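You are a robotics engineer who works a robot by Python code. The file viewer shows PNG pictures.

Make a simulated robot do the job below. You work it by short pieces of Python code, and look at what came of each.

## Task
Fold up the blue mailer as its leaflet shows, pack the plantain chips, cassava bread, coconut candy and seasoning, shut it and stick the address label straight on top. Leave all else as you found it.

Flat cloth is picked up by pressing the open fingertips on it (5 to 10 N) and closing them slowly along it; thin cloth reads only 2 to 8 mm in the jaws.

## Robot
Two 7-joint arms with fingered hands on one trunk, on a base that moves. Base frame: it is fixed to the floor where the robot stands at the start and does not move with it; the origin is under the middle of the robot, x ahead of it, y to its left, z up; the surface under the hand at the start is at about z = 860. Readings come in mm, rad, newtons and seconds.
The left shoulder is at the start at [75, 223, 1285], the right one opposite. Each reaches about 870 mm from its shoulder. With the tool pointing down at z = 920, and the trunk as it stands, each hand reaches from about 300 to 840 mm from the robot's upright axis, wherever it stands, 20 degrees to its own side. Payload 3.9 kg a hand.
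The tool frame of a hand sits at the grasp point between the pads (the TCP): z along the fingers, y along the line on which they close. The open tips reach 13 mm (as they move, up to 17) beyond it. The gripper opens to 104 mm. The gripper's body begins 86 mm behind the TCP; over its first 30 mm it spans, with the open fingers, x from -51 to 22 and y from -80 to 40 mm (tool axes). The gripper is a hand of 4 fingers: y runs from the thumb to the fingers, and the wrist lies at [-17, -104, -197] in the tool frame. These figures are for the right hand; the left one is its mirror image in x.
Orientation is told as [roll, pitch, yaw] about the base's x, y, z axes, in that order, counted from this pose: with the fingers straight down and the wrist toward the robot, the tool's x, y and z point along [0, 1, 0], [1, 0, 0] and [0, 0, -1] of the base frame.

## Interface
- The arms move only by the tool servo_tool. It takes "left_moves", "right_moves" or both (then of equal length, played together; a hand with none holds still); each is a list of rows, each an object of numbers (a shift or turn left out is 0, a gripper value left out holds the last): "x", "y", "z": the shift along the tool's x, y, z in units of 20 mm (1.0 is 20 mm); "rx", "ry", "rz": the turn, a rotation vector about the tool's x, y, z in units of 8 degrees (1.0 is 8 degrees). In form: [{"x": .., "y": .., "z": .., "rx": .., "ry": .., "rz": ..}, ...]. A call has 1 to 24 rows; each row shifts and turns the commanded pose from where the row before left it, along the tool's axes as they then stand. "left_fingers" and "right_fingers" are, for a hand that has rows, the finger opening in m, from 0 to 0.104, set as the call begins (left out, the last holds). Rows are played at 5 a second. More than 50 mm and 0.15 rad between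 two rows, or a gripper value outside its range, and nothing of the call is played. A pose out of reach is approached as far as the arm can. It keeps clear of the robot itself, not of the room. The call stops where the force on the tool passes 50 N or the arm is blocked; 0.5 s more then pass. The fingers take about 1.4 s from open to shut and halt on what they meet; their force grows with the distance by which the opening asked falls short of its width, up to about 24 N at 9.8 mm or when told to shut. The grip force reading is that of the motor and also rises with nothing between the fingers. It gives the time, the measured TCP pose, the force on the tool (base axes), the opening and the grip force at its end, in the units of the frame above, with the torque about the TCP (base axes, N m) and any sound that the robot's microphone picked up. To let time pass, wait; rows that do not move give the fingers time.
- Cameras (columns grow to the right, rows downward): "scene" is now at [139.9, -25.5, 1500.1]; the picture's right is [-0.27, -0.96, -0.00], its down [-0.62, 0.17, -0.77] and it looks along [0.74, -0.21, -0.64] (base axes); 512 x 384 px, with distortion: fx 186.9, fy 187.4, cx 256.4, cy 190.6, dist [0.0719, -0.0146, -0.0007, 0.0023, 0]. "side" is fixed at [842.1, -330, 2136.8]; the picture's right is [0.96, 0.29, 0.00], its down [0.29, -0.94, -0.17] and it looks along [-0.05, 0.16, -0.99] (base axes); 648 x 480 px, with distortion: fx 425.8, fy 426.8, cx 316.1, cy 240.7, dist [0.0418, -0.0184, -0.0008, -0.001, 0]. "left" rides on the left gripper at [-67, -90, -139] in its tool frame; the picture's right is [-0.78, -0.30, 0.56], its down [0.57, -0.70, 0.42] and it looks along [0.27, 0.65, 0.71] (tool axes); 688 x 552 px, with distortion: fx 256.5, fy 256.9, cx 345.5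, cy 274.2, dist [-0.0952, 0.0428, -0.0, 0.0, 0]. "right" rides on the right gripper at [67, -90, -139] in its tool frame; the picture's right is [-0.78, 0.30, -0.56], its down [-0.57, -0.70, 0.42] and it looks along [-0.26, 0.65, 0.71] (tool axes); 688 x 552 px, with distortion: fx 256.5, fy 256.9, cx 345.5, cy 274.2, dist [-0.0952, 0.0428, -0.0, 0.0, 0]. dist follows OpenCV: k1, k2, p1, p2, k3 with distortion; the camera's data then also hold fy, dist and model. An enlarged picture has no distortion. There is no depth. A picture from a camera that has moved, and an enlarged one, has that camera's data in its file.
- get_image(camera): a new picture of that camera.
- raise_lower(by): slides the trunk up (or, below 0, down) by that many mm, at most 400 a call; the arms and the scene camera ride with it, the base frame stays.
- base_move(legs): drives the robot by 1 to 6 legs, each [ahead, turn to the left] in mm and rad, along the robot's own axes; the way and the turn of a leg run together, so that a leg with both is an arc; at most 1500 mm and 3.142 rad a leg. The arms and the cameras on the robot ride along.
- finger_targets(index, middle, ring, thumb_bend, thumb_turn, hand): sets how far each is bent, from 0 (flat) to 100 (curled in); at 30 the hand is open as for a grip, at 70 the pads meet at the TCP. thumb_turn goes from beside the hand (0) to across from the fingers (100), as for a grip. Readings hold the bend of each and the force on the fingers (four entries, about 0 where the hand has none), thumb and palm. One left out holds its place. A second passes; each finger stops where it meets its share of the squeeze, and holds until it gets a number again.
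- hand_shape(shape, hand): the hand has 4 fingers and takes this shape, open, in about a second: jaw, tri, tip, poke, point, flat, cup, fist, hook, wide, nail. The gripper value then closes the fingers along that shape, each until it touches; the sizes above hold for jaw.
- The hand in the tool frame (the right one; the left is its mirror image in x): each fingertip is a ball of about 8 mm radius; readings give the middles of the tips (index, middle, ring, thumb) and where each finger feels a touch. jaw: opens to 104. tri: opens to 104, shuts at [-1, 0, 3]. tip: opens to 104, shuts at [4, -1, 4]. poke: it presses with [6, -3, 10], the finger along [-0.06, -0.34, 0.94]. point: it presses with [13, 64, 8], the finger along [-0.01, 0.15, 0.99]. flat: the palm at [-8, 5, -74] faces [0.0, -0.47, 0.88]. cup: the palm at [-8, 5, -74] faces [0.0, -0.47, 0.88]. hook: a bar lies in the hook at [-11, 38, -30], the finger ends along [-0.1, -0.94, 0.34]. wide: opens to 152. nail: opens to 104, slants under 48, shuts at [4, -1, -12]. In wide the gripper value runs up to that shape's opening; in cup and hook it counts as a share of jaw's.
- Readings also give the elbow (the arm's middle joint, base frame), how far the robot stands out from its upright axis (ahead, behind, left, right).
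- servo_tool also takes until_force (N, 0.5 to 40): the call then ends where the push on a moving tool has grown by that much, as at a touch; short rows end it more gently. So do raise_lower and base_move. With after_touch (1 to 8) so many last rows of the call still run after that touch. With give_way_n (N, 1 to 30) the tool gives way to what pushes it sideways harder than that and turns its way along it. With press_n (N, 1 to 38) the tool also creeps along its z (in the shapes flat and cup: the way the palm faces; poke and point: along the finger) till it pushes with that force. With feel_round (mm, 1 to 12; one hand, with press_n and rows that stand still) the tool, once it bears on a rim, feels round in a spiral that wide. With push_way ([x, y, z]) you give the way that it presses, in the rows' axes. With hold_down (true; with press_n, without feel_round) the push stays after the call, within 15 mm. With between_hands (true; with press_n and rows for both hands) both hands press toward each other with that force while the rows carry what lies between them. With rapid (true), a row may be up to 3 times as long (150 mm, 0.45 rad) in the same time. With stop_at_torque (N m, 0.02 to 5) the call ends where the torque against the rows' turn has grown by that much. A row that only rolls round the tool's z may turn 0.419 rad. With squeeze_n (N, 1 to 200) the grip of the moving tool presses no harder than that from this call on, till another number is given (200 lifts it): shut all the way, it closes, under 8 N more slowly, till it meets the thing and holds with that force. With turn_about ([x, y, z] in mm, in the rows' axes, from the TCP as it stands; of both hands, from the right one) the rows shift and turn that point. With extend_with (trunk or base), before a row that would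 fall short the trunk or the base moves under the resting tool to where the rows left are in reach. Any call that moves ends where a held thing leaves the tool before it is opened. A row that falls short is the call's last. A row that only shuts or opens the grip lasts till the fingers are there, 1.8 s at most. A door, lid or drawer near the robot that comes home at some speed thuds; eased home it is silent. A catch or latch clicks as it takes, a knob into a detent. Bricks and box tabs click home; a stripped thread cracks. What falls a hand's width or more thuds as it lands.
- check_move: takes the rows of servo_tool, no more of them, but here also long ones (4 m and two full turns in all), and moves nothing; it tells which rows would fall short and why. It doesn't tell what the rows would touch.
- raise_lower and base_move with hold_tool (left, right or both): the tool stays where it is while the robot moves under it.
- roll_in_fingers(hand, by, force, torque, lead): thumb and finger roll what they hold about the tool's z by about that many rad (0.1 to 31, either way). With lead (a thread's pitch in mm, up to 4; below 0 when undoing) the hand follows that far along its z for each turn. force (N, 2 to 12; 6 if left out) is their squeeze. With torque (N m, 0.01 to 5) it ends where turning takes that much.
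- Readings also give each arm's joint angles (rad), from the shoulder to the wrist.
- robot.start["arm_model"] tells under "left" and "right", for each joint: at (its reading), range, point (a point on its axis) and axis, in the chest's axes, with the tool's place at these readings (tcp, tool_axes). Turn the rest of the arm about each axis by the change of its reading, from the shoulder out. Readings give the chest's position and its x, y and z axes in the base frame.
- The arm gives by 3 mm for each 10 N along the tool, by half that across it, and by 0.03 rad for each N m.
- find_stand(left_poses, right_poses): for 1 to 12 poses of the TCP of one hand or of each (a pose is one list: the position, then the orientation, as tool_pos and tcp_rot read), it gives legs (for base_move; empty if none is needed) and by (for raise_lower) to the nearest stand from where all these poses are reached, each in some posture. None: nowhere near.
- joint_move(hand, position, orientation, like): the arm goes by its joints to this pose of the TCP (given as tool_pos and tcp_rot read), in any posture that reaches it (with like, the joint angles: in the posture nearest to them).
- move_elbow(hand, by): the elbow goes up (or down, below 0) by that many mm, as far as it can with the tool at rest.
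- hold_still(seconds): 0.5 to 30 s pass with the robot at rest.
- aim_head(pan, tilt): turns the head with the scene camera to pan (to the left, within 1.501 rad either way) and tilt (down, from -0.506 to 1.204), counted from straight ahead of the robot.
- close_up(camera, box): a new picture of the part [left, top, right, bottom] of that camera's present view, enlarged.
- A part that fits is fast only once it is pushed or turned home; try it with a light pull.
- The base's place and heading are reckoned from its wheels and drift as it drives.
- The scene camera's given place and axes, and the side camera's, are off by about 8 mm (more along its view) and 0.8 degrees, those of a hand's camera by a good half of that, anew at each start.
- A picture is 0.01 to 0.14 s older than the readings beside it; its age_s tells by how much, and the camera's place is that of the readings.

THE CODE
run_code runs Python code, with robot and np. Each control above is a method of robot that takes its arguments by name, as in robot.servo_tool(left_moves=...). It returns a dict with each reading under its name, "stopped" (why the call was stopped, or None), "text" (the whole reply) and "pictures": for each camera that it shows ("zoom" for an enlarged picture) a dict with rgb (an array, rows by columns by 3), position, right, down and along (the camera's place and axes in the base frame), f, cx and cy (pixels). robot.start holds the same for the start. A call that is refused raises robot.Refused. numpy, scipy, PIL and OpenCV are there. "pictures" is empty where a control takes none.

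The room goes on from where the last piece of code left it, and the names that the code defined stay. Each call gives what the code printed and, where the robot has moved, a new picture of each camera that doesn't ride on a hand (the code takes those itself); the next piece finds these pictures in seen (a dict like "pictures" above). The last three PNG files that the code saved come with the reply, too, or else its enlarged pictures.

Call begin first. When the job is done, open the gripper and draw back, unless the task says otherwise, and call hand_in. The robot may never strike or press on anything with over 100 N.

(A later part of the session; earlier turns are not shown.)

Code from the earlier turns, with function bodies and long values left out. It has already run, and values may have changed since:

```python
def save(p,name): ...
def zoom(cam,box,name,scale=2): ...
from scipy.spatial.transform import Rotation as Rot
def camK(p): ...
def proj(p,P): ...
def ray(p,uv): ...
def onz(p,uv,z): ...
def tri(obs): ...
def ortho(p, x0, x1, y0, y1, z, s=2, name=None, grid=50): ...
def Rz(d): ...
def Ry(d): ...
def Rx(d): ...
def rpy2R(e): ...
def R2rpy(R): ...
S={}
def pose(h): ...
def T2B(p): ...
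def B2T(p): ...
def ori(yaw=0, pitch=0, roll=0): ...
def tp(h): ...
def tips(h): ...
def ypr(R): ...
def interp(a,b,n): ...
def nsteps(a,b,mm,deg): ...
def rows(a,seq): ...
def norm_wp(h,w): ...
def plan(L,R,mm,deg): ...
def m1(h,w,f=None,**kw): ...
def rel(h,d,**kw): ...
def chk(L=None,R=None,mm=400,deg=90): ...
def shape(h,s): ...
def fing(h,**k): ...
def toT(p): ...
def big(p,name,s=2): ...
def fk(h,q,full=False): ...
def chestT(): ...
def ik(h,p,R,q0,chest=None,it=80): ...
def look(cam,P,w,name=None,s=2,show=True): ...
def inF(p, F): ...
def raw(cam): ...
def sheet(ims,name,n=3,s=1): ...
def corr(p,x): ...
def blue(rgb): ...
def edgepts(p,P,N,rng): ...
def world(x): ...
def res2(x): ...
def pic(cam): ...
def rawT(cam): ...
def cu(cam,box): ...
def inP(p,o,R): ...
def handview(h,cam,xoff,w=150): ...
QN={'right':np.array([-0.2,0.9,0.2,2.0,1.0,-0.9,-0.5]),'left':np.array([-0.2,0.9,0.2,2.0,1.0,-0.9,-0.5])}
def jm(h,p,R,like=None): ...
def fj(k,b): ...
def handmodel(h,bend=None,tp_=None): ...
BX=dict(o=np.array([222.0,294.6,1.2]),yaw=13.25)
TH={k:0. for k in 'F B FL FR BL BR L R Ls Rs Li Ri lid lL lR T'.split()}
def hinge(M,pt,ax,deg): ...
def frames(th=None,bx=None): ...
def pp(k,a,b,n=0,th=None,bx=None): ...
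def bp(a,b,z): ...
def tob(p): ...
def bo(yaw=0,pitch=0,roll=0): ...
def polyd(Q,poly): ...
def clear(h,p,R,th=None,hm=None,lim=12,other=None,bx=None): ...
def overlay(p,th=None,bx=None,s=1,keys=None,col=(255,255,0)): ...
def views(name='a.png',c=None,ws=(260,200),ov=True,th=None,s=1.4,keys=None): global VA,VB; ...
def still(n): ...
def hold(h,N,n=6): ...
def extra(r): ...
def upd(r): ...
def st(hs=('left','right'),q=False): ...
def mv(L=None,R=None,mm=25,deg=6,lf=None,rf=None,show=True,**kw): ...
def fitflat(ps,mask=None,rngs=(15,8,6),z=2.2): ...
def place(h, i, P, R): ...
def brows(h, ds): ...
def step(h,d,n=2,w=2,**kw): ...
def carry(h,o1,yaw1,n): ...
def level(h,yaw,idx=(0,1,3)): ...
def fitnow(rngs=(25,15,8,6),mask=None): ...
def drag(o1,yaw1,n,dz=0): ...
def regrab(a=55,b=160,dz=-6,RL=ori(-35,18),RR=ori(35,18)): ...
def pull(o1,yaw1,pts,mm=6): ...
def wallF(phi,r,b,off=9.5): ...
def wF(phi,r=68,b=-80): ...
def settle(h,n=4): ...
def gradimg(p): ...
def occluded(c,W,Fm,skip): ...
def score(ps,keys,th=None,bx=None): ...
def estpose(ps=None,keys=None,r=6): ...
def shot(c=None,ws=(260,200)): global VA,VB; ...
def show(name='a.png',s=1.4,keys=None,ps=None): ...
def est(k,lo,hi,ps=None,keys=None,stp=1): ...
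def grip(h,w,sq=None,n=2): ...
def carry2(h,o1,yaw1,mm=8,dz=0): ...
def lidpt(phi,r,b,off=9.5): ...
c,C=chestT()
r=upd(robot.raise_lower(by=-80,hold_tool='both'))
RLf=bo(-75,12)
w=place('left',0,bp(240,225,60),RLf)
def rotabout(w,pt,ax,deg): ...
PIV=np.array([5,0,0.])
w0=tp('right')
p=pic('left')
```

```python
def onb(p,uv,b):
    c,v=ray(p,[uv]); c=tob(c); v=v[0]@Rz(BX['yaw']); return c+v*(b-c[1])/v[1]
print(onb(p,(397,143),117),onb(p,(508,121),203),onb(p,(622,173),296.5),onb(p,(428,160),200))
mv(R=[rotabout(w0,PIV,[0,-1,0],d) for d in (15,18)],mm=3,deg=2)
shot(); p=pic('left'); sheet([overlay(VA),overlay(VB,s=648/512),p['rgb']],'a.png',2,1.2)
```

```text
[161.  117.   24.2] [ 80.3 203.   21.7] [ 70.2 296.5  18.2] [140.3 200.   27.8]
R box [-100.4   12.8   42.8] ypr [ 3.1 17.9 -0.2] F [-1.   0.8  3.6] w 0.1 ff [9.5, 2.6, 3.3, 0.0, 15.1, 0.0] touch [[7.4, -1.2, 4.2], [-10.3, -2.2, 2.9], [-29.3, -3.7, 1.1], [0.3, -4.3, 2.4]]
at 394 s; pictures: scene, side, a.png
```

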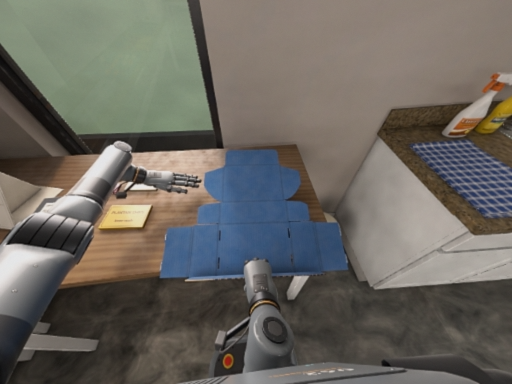

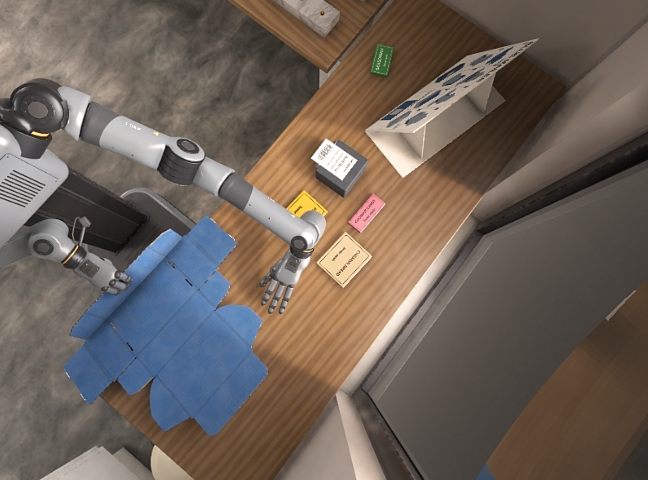

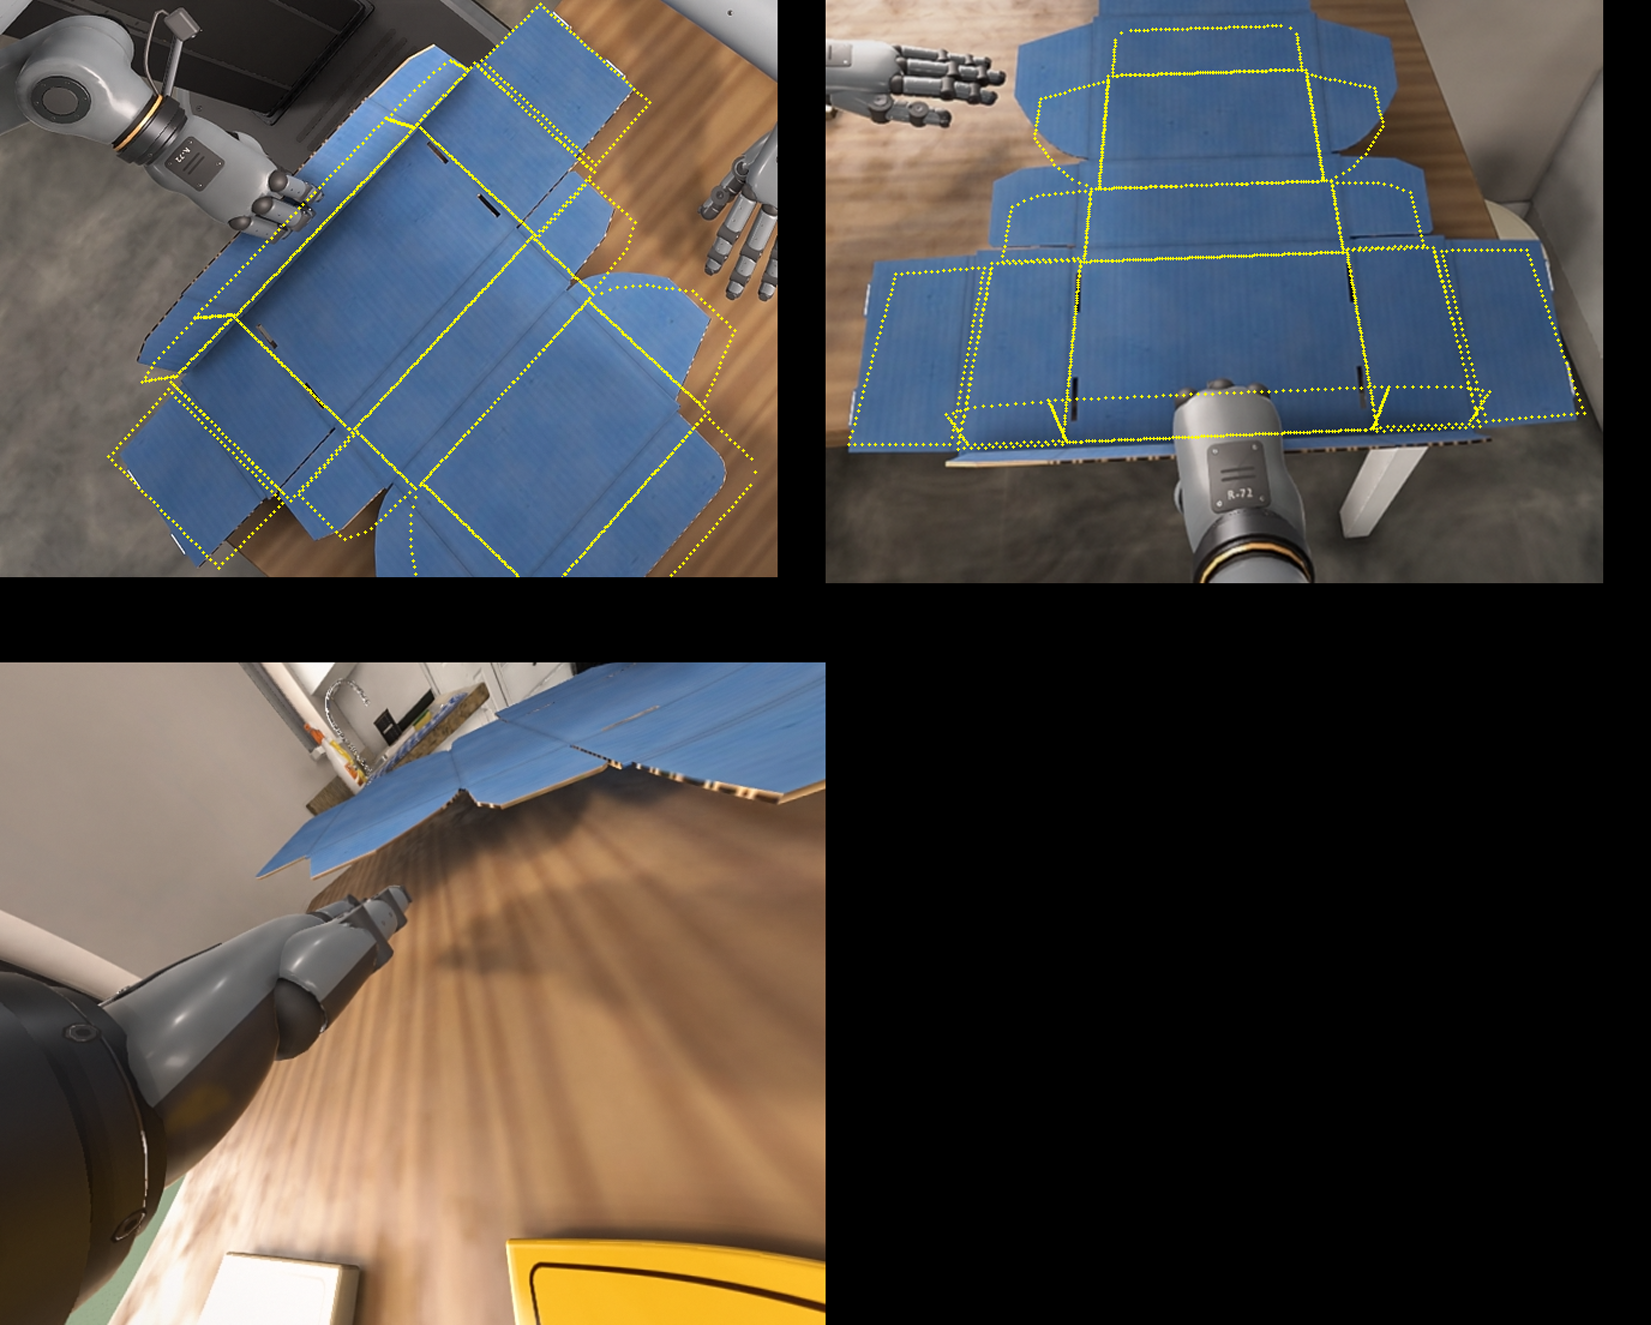

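```python
RLf=bo(-80,14)
mv(L=[place('left',0,bp(228,215,24),RLf),place('left',0,bp(228,135,24),RLf)],mm=10)
mv(R=[rotabout(w0,PIV,[0,-1,0],d) for d in (12,8,4,1)],mm=3,deg=2)
grip('right',50); st(['left'])
mv(R=[(tp('right')[0]+[0,0,70],None),(bp(-20,-170,140),bo(45,0))],show=False)
shape('right','flat'); settle('right')
TH['B']=12
RRf=bo(80,16)
for a in(45,-5):
    w=place('right',1,bp(a,-50,10),RRf); print([clear('right',*w,th={'B':x},other=True,lim=20) for x in (12,85,123)],ik('right',*w,S['right_joint angles'])[1:])
shot(bp(60,0,40),(300,230)); est('B',0,25); estpose(); show()
```

```text
>> left hand out of reach, approached as far as the arm can: row 2 (row 2: the arm is stretched; short by 9.0 mm and 0.017 rad)
L box [229.3 312.4   9.6] ypr [-75.8  12.3   0.2] F [ 0.1 -0.  -0.2] w 96.1 ff [0.1, 0.0, 0.0, 0.0, 0.0, 0.0]  
R box [-82.   12.4  56.9] ypr [ 3.8  1.  -0.1] F [0.1 0.  3.5] w 0.1 ff [9.7, 2.4, 2.9, 0.1, 15.1, 0.1] touch [[7.4, -1.5, 3.4], [-11.6, -3.4, 2.1], [-29.4, -4.4, 1.6], [0.3, -4.4, 2.7]] 
R box [-82.1  12.9  55.3] ypr [ 3.8  0.9 -0.1] F [-0.7 -1.1  0.3] w 50.0 ff [0.0, 0.0, 0.1, 0.0, 0.0, 0.0]  
L box [231.4 310.8  10.2] ypr [-75.8  12.3   0.2] F [ 1.2 -0.4 -1.1] w 96.1 ff [0.0, 0.1, 0.0, 0.0, 0.0, 0.1]  
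  >> right hand out of reach, approached as far as the arm can: row 4 (row 4: the arm would meet the robot's body; short by 11.0 mm and 0.035 rad)
['floor:idx2 -2, B:ring3 6, R:th2 17, table:idx2 0', 'floor:idx2 -2, B:ring3 3, BR:ring1 19, R:th2 17, table:idx2 0', 'floor:idx2 -2, B:ring1 -10, lid:mid1 17, BR:palm -14, R:th2 17, lR:mid1 16, table:idx2 0'] (np.float64(3.504063672021958e-13), np.float64(2.997020059551517e-14), np.float64(0.7800720998438566))
['floor:idx2 -2, F:th3 5, FR:th2 9, R:th2 17, table:idx2 0', 'floor:idx2 -2, F:th3 5, FR:th2 9, R:th2 17, table:idx2 0', 'floor:idx2 -2, F:th3 5, FR:th2 9, R:th2 17, table:idx2 0'] (np.float64(5.684341886080802e-14), np.float64(9.97978402261875e-15), np.float64(0.6381123396859194))
B [(0.0, 0.493), (8.0, 0.307), (19.0, 0.215)] med 0.252
pose [46.75, 287.4, -3.47] 0.474
at 404 s; pictures: scene, side, a.png
```

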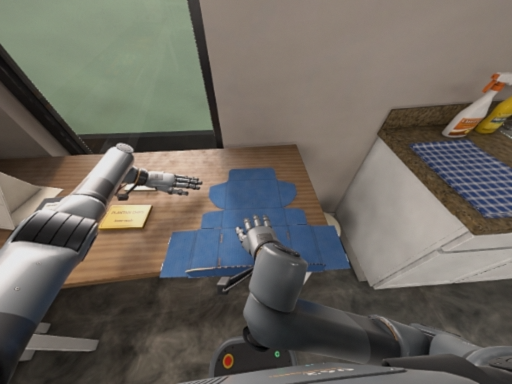

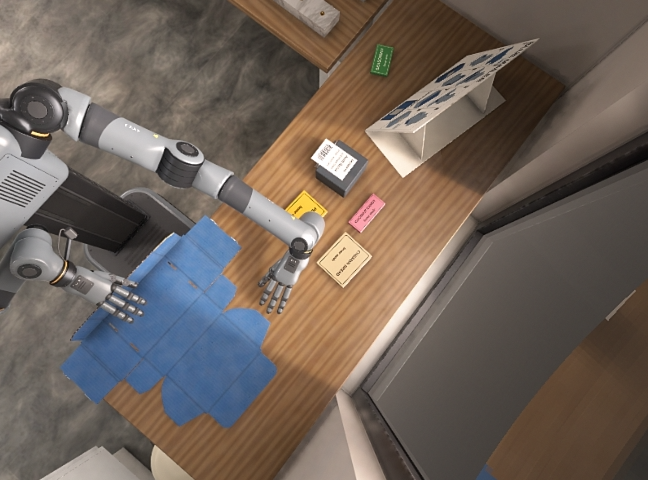

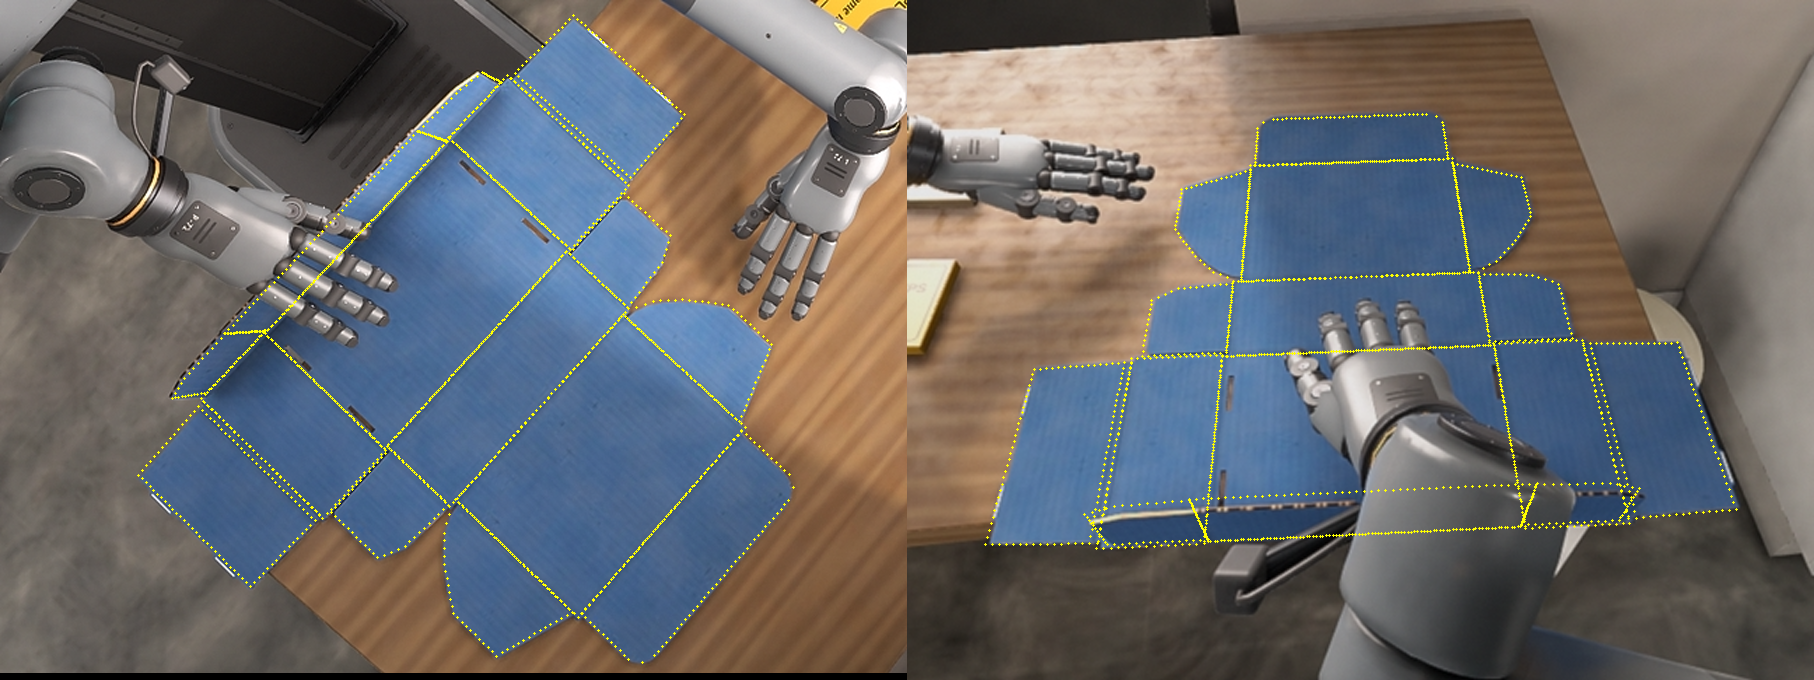

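```python
class Short(Exception): pass
def mv(L=None,R=None,mm=25,deg=6,lf=None,rf=None,show=True,**kw):
    P=plan(L,R,mm,deg); n=len(next(iter(P.values())))
    for i in range(0,n,24):
        a={h+'_moves':P[h][i:i+24] for h in P}
        if lf is not None: a['left_fingers']=lf/1000
        if rf is not None: a['right_fingers']=rf/1000
        r=upd(robot.servo_tool(**a,**kw)); extra(r)
        if 'out of reach' in r['text'] or (r['stopped'] and 'until_force' not in kw):
            st(list(P),True); raise Short()
        if r['stopped']: break
    if show: st(list(P))
    return r
def ok(L=None,R=None,mm=60,deg=20):
    P=plan(L,R,mm,deg); n=len(next(iter(P.values())))
    if n>24: P=plan(L,R,400,90)
    r=robot.check_move(**{h+'_moves':P[h] for h in P}); print('CHK',r['text'][:400].replace('\n',' | '))
RLf=bo(-62,14)
mv(L=place('left',0,bp(195,230,50),RLf))
r=upd(robot.move_elbow(hand='right',by=120)); extra(r); st(['right'],True)
r=upd(robot.base_move(legs=[[25,0]],hold_tool='both')); extra(r); st(q=True)
ok(L=[place('left',0,bp(195,215,24),RLf),place('left',0,bp(228,135,24),RLf)])
shape('right','jaw'); grip('right',50)
ok(R=[(bp(-80,10,125),bo(5,0)),(bp(-80,10,58),bo(5,0))])
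```

```text
L box [168.9 314.8   2.6] ypr [-61.8  14.1  -0.3] F [ 0.8 -0.2  0.6] w 96.1 ff [0.0, 0.0, 0.0, 0.0, 0.0, 0.0]  
  >> right hand out of reach, approached as far as the arm can: row 1
R box [-72.9  -1.6 128.9] ypr [5.9 0.5 0.1] F [0.5 0.6 0. ] w 96.1 ff [0.1, 0.0, 0.0, 0.1, 0.0, 0.0]  q [0.1, 0.52, -1.14, 2.5, -0.31, -1.79, 1.09] elb [-252.  -14.  164.]
  >> cut short: leg 1
L box [169.  315.3   2.4] ypr [-61.9  14.   -0.5] F [-0.5 -0.  -0.8] w 96.1 ff [0.0, 0.1, 0.1, 0.1, 0.0, 0.1]  q [0.37, 0.7, -0.25, 1.34, 1.55, -1.15, -1.16] elb [-157.  719.  229.]
R box [-72.6  -1.7 128.8] ypr [5.9 0.5 0.1] F [ 0.4 -0.6  0.3] w 96.1 ff [0.0, 0.0, 0.0, 0.1, 0.0, 0.0]  q [0.1, 0.52, -1.14, 2.5, -0.31, -1.79, 1.09] elb [-252.  -14.  164.]
CHK every row is in reach | left fingertips at the last pose, as now bent (base frame): [[649.0, -415.0, 883.0], [678.0, -425.0, 881.0], [704.0, -411.0, 879.0], [621.0, -373.0, 896.0]]
R box [-72.6  -1.8 128.8] ypr [5.9 0.5 0.1] F [0.1 1.  0.3] w 49.9 ff [0.0, 0.0, 0.0, 0.1, 0.0, 0.0]  
CHK every row is in reach | right fingertips at the last pose, as now bent (base frame): [[350.0, -403.0, 914.0], [344.0, -423.0, 914.0], [337.0, -443.0, 918.0], [285.0, -391.0, 915.0]]
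at 410 s; pictures: scene, side
```

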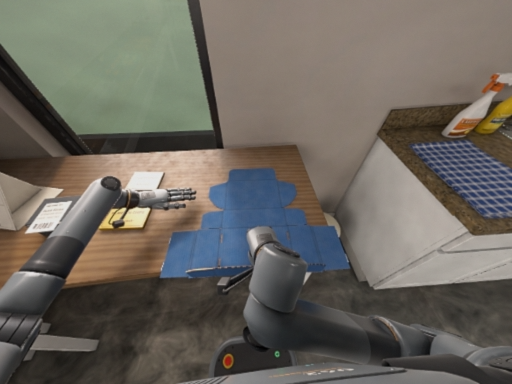

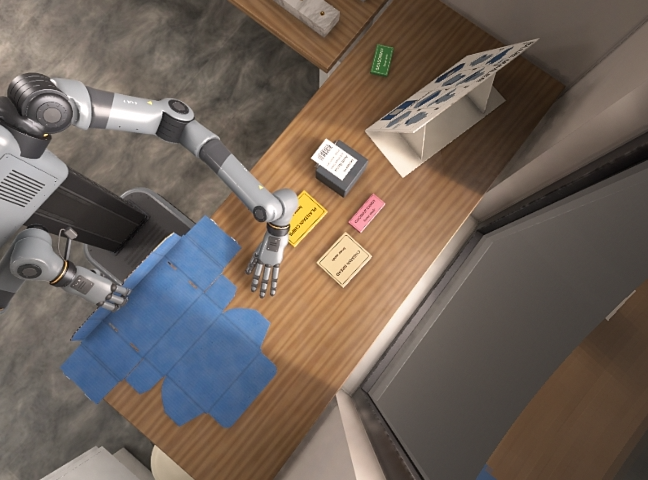

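```python
TH['B']=0
mv(R=[(bp(-80,10,125),bo(5,0)),(bp(-80,10,58),bo(5,0))],mm=12)
grip('right',0,15); w0=tp('right')
mv(R=[rotabout(w0,PIV,[0,-1,0],d) for d in (4,8,12,15,18)],mm=3,deg=2)
mv(L=[place('left',0,bp(195,215,24),RLf),place('left',0,bp(228,135,24),RLf)],mm=10)
p=pic('left'); shot(bp(60,0,40),(300,230)); sheet([VA['rgb'],VB['rgb'],p['rgb']],'a.png',2,1.2)
```

```text
R box [-78.7   9.1  56.7] ypr [ 5.1 -0.   0.1] F [-0.2 -1.1  0.6] w 49.9 ff [0.0, 0.1, 0.0, 0.0, 0.0, 0.1]  
R box [-78.7   9.2  56.9] ypr [ 5.2 -0.   0.2] F [ 0.8 -0.2  0.1] w 0.0 ff [9.9, 1.9, 3.2, 0.0, 15.0, 0.0] touch [[7.7, 0.4, 4.9], [-10.9, -2.2, 3.7], [-29.3, -3.9, 0.8], [-0.4, -4.7, 2.5]] 
R box [-95.8   8.8  46.1] ypr [ 5.4 18.  -0.6] F [-1.  -1.6  3.2] w 0.0 ff [10.7, 1.9, 3.3, 0.0, 15.4, 0.1] touch [[7.6, -0.3, 5.3], [-10.5, -2.0, 3.4], [-29.3, -3.3, 0.7], [-0.8, -3.4, 1.8]] 
L box [202.4 218.2 -22.3] ypr [-61.7  14.   -0.4] F [ 0.4  0.2 -0.7] w 96.1 ff [0.1, 0.1, 0.0, 0.1, 0.1, 0.0]
at 420 s; pictures: scene, side, a.png
```

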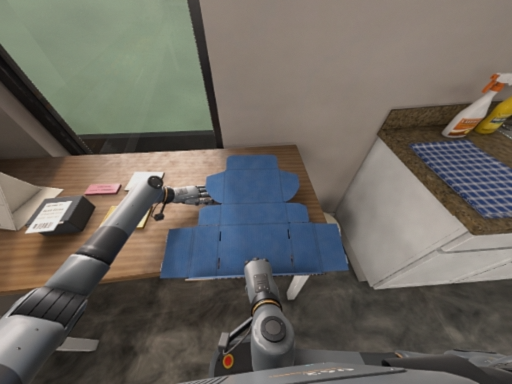

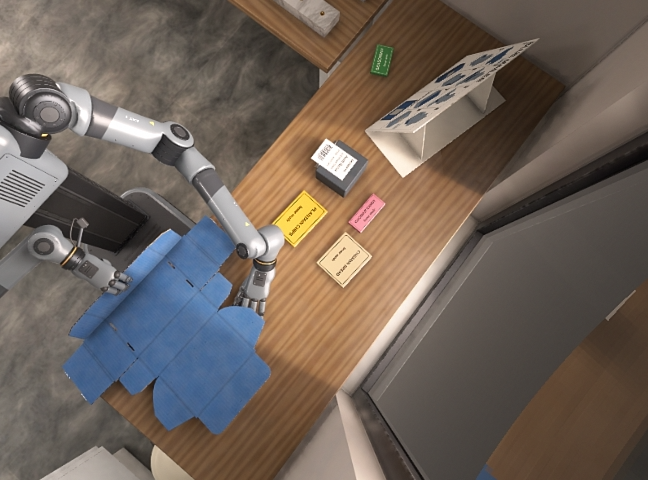

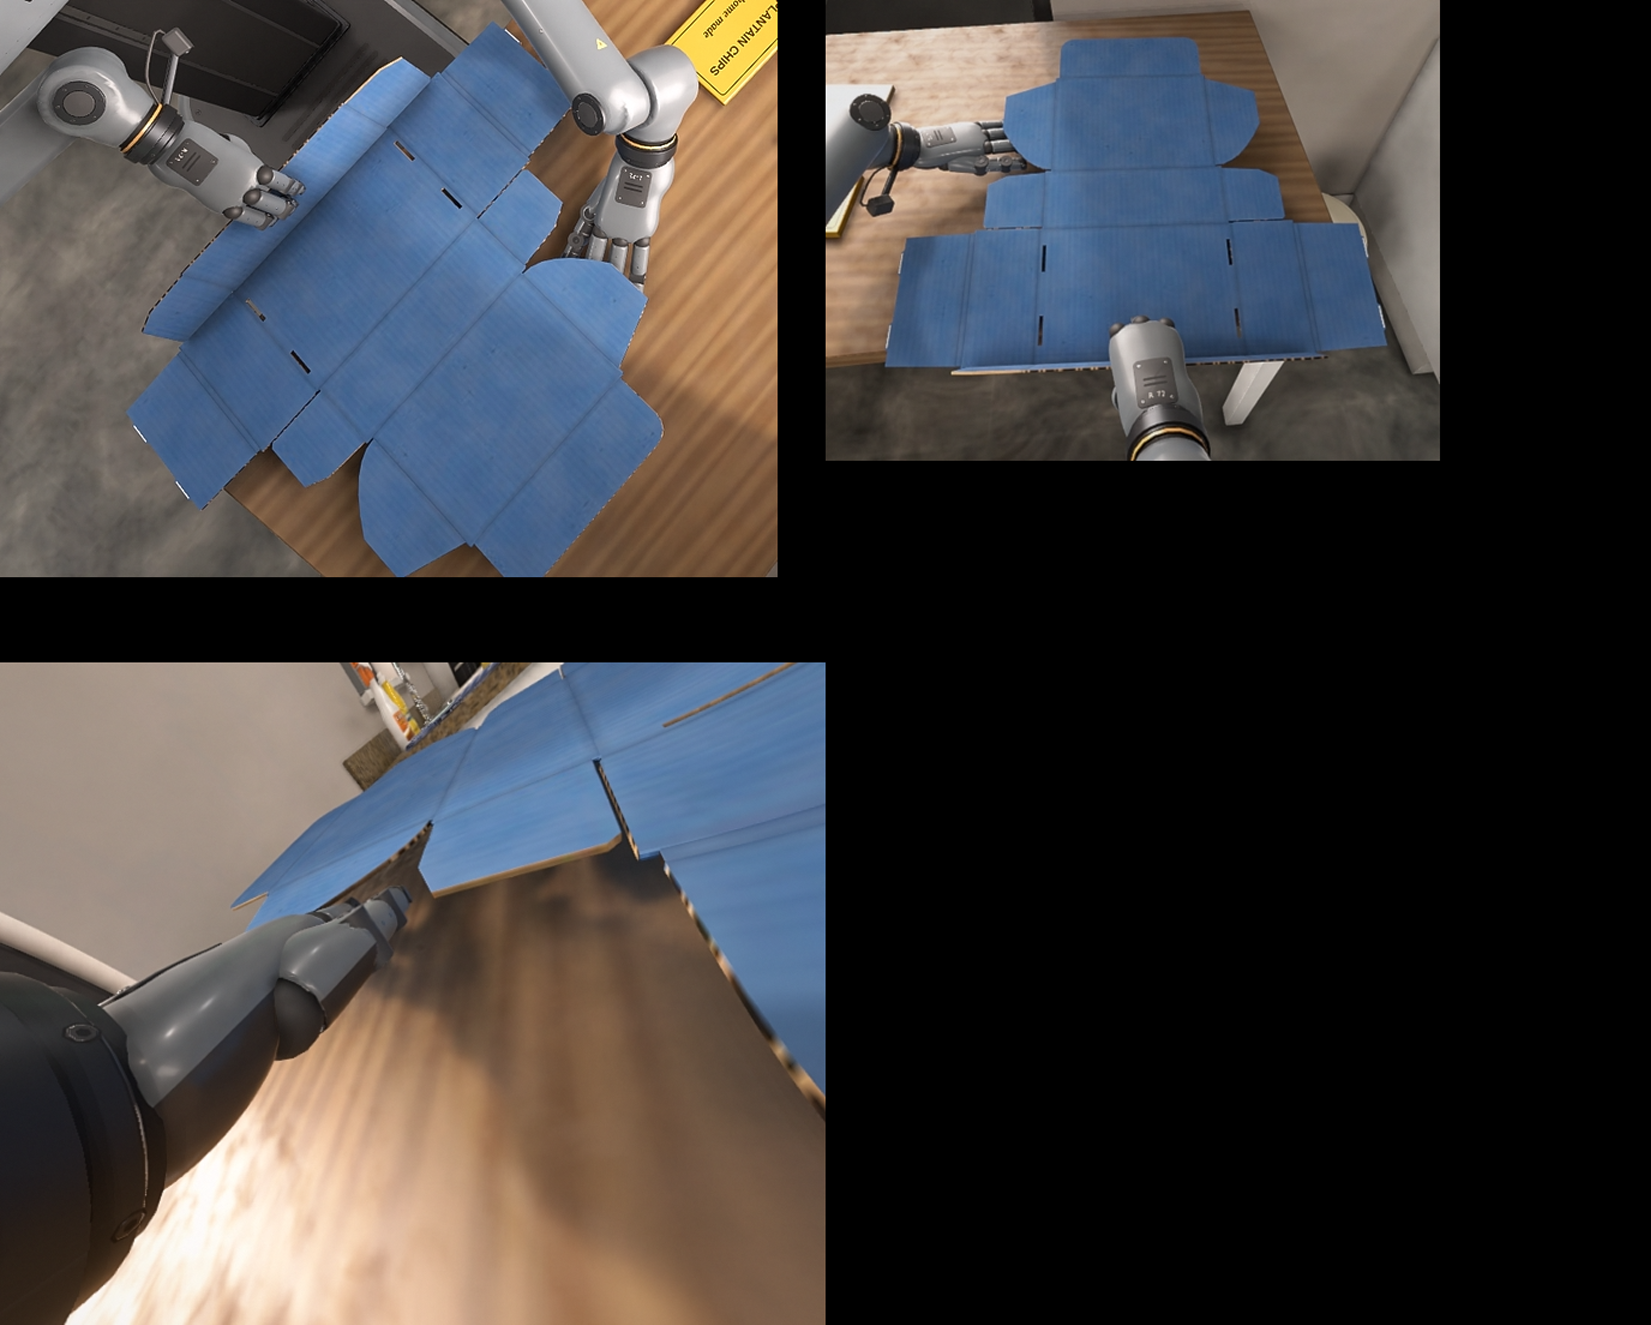

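```python
mv(R=[rotabout(w0,PIV,[0,-1,0],d) for d in (12,8,5)],mm=3,deg=2)
grip('right',50); st(['left'])
mv(R=[(tp('right')[0]+[0,0,62],None),(bp(-20,0,125),bo(10,0)),(bp(0,-30,125),bo(70,0))],show=False)
grip('right',104)
shot(bp(60,0,40),(300,230)); estpose(keys=['F','FL','FR','L','Li','R','Ri','floor']); est('B',0,25); show()
```

```text
R box [-84.3   9.1  50.6] ypr [5.1 4.9 0.3] F [-0.4  0.7 -0.4] w 0.0 ff [11.1, 1.3, 2.0, 0.0, 14.5, 0.0] touch [[8.0, 0.3, 4.8], [-10.7, -2.0, 2.6], [-28.9, -5.4, 0.3], [-1.6, -3.7, 1.8]] 
R box [-84.3   9.1  50.5] ypr [5.2 4.9 0.2] F [-0.4  0.6  0.7] w 48.9 ff [0.0, 0.0, 0.0, 0.0, 0.1, 0.0]  
L box [202.4 218.2 -22.5] ypr [-61.9  14.   -0.5] F [ 0.2  0.6 -0.9] w 0.0 ff [0.5, 0.0, 0.0, 0.0, 0.1, 0.0] touch [[-17.5, 94.2, -31.5], None, None, None] 
  >> right hand out of reach, approached as far as the arm can: row 2 (row 2: the arm would meet the robot's body; short by 6.0 mm and 0.0 rad)
R box [-84.4   7.7  84.1] ypr [5.2 4.9 0.2] F [ 1.   0.7 -0.3] w 49.2 ff [0.0, 0.1, 0.0, 0.1, 0.1, 0.0]  q [0.06, 0.59, -1.27, 2.4, -0.48, -1.64, 1.24] elb [-267.  -31.  169.]
Traceback (most recent call last):
  File "code47", line 4, in <module>
    mv(R=[(tp('right')[0]+[0,0,62],None),(bp(-20,0,125),bo(10,0)),(bp(0,-30,125),bo(70,0))],show=False)
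    ~~^^^^^^^^^^^^^^^^^^^^^^^^^^^^^^^^^^^^^^^^^^^^^^^^^^^^^^^^^^^^^^^^^^^^^^^^^^^^^^^^^^^^^^^^^^^^^^^^^
  File "code45", line 11, in mv
    st(list(P),True); raise Short()
                      ^^^^^^^^^^^^^
Short
at 426 s; pictures: scene, side
```

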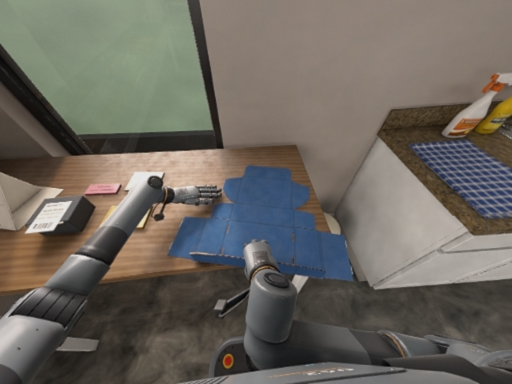

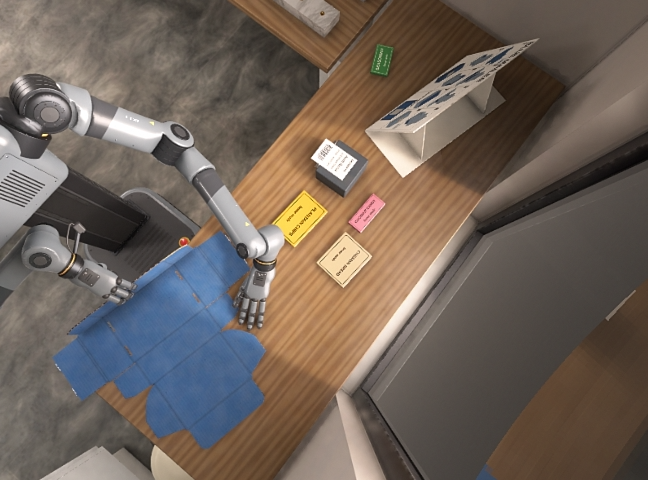

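```python
BX['o'][:2]=[45,280]; BX['yaw']=-13
flatmask=lambda P:P[:,0]>-80
fitnow(rngs=(25,15,8,6),mask=flatmask); shot(bp(60,0,40),(300,230)); est('F',76,110); show(); st(q=True)
```

```text
fit [62.46, 271.78, -13.53] 180 0.38
F [(86.0, 0.451), (107.0, 0.432), (76.0, 0.313)] med 0.317
L box [142.2 261.7 -22.3] ypr [-51.8  14.1  -0.5] F [ 0.3 -0.9 -0.3] w 0.0 ff [0.0, 0.0, 0.0, 0.0, 0.0, 0.1]  q [0.47, 0.53, -0.38, 1.27, 1.41, -1.02, -1.07] elb [-128.  674.  214.]
R box [-103.4    4.4   84.1] ypr [15.2  4.9  0.2] F [ 0.9  0.8 -0.3] w 49.2 ff [0.0, 0.1, 0.0, 0.1, 0.1, 0.0]  q [0.06, 0.59, -1.27, 2.4, -0.48, -1.64, 1.24] elb [-267.  -31.  169.]
at 426 s; pictures: a.png
```

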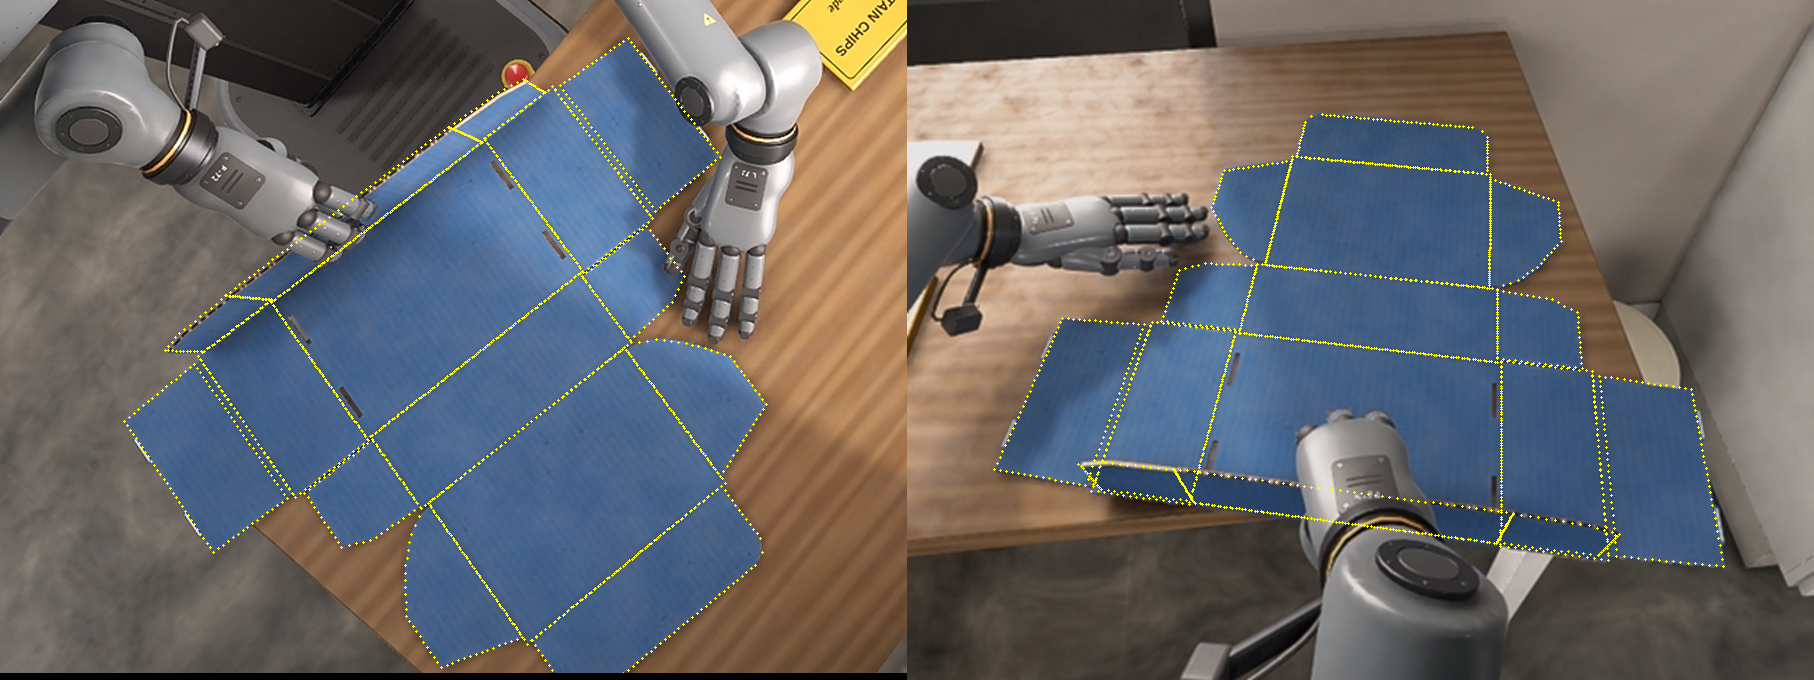

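```python
mv(L=(tp('left')[0]+[-30,80,35],None))
mv(R=[(bp(-85,4,100),bo(10,3))],mm=10); mv(R=[(bp(-85,4,58),bo(3,0))],mm=10)
grip('right',0,15)
mv(R=(np.array([48-85,256,58.]),ori(8,0)),mm=5,deg=2)
BX['o'][:2]=[48,256]; BX['yaw']=0; fitnow(mask=flatmask)
```

```text
L box [ 96.4 332.5  12.5] ypr [-51.8  13.9  -0.3] F [ 0.9  0.1 -0.8] w 0.0 ff [0.0, 0.0, 0.0, 0.1, 0.0, 0.0]  
R box [-85.8   5.  102.5] ypr [9.9 3.  0. ] F [ 0.6  1.5 -0.2] w 49.2 ff [0.1, 0.0, 0.0, 0.0, 0.1, 0.0]  
R box [-85.    4.6  57.9] ypr [ 2.8  0.1 -0.5] F [-0.   0.6 -0.3] w 49.2 ff [0.1, 0.1, 0.1, 0.0, 0.1, 0.0]  
R box [-84.8   4.6  57.5] ypr [ 3.   0.3 -0.1] F [1.  0.5 0. ] w 0.0 ff [10.8, 2.9, 2.7, 0.1, 15.9, 0.1] touch [[7.2, -1.3, 4.5], [-11.3, -3.1, 4.6], [-28.9, -4.1, 1.3], [-0.3, -6.5, 2.1]] 
R box [-92.6 -38.7  58.4] ypr [21.4 -0.   0.2] F [ 0.4 -0.4  0.6] w 0.0 ff [11.7, 2.2, 0.7, 0.0, 14.5, 0.1] touch [[7.8, 0.0, 5.5], [-10.2, -3.0, 3.2], [-28.3, -7.2, 0.2], [-0.9, -4.3, 2.0]] 
fit [44.1, 246.52, -2.91] 176 0.42
at 436 s; pictures: scene, side, 586_zoom.png, 589_zoom.png
```

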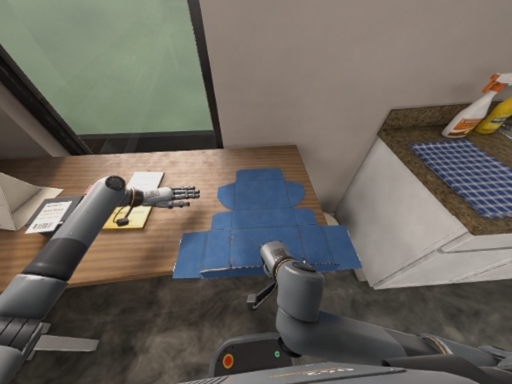

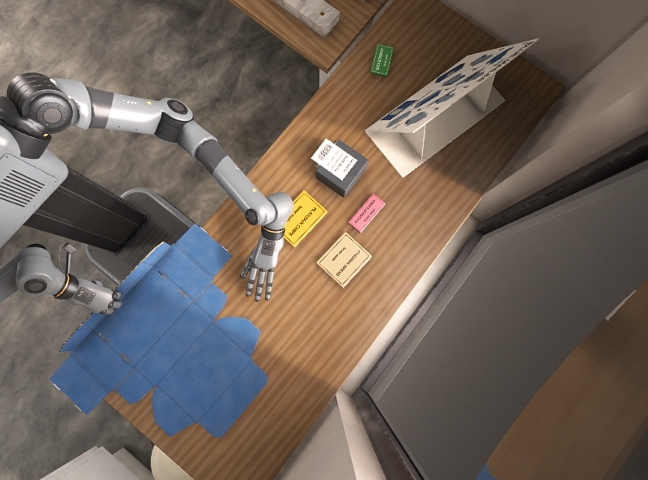

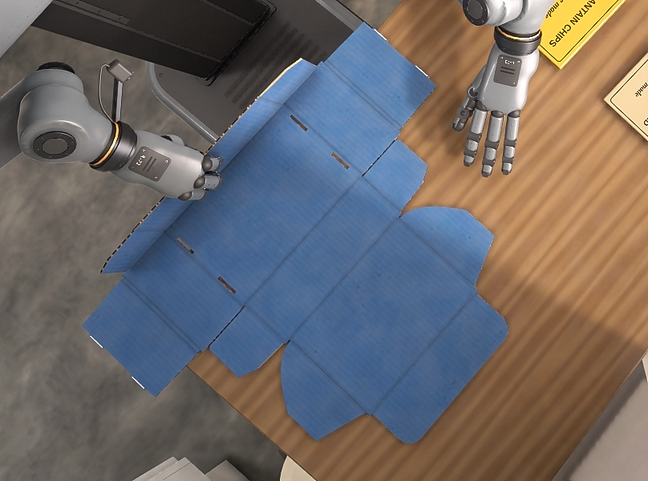

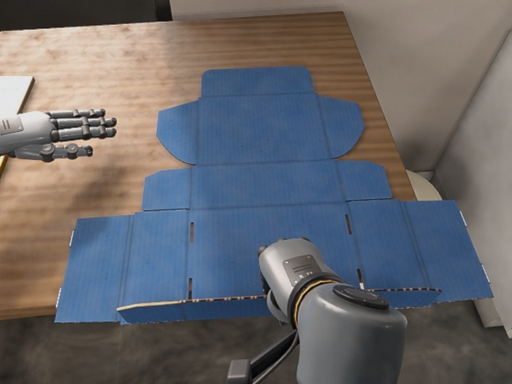

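```python
grip('right',50)
r=upd(robot.raise_lower(by=55)); extra(r)
mv(R=(bp(-3,-15,115),bo(20,0)),rf=104); settle('right')
r=upd(robot.raise_lower(by=-55,hold_tool='left')); extra(r)
fitnow(mask=flatmask,rngs=(10,6))
Rh=bo(20,2.5); w=place('right',3,bp(-59,-30,11),Rh); print(clear('right',*w,lim=25)); 
mv(R=(w[0]+[0,0,8],Rh),mm=10); hold('right',12,8); print(tob(tips('right')))
RLf=bo(-62,20)
mv(L=place('left',0,bp(195,225,30),RLf)); print(clear('left',*place('left',0,bp(228,135,22),RLf),th={'B':20},lim=20))
ok(L=[place('left',0,bp(195,215,22),RLf),place('left',0,bp(225,135,22),RLf)])
```

```text
R box [-81.1   5.2  58.4] ypr [10.9 -0.1  0.1] F [-0.6 -0.1 -0.9] w 49.6 ff [0.0, 0.0, 0.0, 0.0, 0.1, 0.0]  
R box [ -1.6 -12.7 116.7] ypr [20.1 -0.2 -0.3] F [0.7 0.1 0.2] w 93.2 ff [0.0, 0.0, 0.0, 0.1, 0.0, 0.0]  
fit [43.98, 246.59, -2.86] 175 0.46
floor:th3 1, F:th3 14, B:ring3 14, table:mid3 6
R box [-1.6 -8.9 22.6] ypr [20.1  2.6  0.3] F [-0.5 -0.2 -0.8] w 93.1 ff [0.1, 0.1, 0.0, 0.0, 0.0, 0.0]  
R box [ 0.1 -9.1 12.5] ypr [20.1  2.5  0.2] F [ 0.6 -0.4 12.8] w 93.4 ff [0.1, 2.9, 0.0, 0.0, 9.6, 0.1] touch [None, [-12.5, 62.8, 12.0], None, [1.2, -62.9, 7.2]] 
[[ 50.9  22.8  12.6]
 [ 60.3   0.9  11. ]
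 [ 67.2 -22.4  14.7]
 [-57.9 -30.9   9.2]]
L box [174.5 307.  -27.9] ypr [-62.5  19.8   0.4] F [0.1 0.  0.8] w 96.0 ff [0.1, 0.1, 0.1, 0.1, 0.1, 0.1]  
BL:th2 20, lL:mid1 -1, table:ring3 6
CHK every row is in reach | left fingertips at the last pose, as now bent (base frame): [[628.0, -448.0, 883.0], [657.0, -456.0, 877.0], [683.0, -444.0, 876.0], [600.0, -405.0, 890.0]]
at 449 s; pictures: scene, side, 599_zoom.png, 602_zoom.png
```

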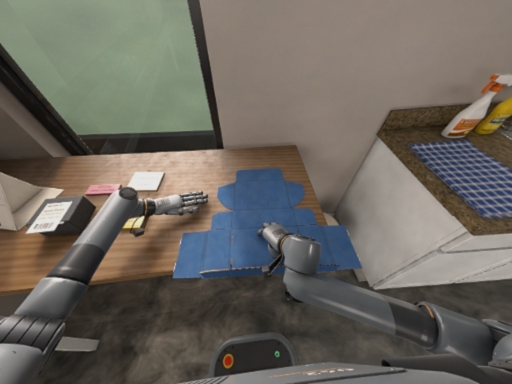

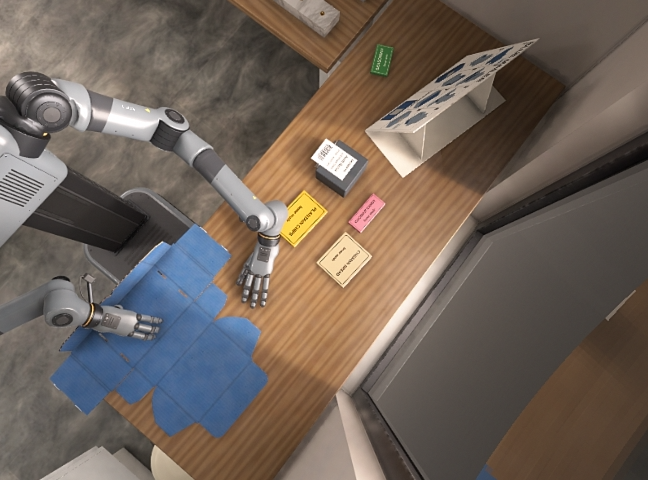

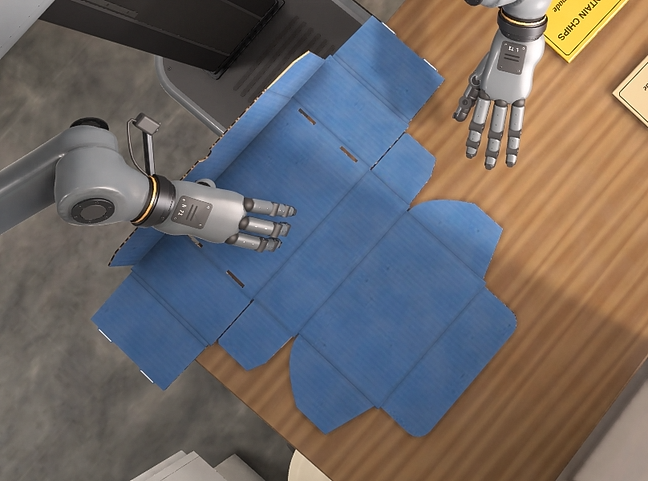

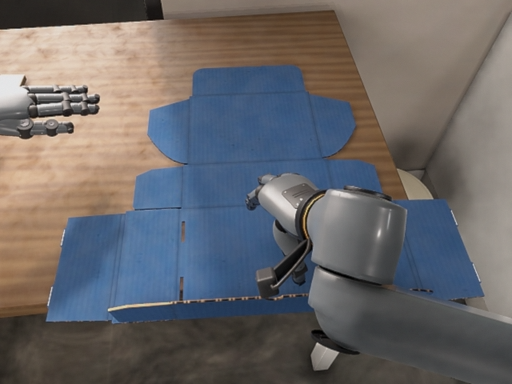

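```python
w0=tp('right')
mv(R=[rotabout(w0,PIV,[0,-1,0],d) for d in (4,8,12,15)],mm=3,deg=1.5,press_n=13,hold_down=True)
p=pic('left'); shot(bp(60,0,40),(300,230)); sheet([VA['rgb'],VB['rgb'],p['rgb']],'a.png',2,1.2)
```

```text
R box [ -6.6 -10.2  22.1] ypr [20.8 15.9 -4.5] F [-2.  -3.9 14.3] w 90.8 ff [0.1, 1.9, 0.0, 0.0, 12.7, 0.0] touch [None, [-12.7, 62.4, 12.3], None, [2.9, -66.1, 8.2]]
at 454 s; pictures: scene, side, a.png
```

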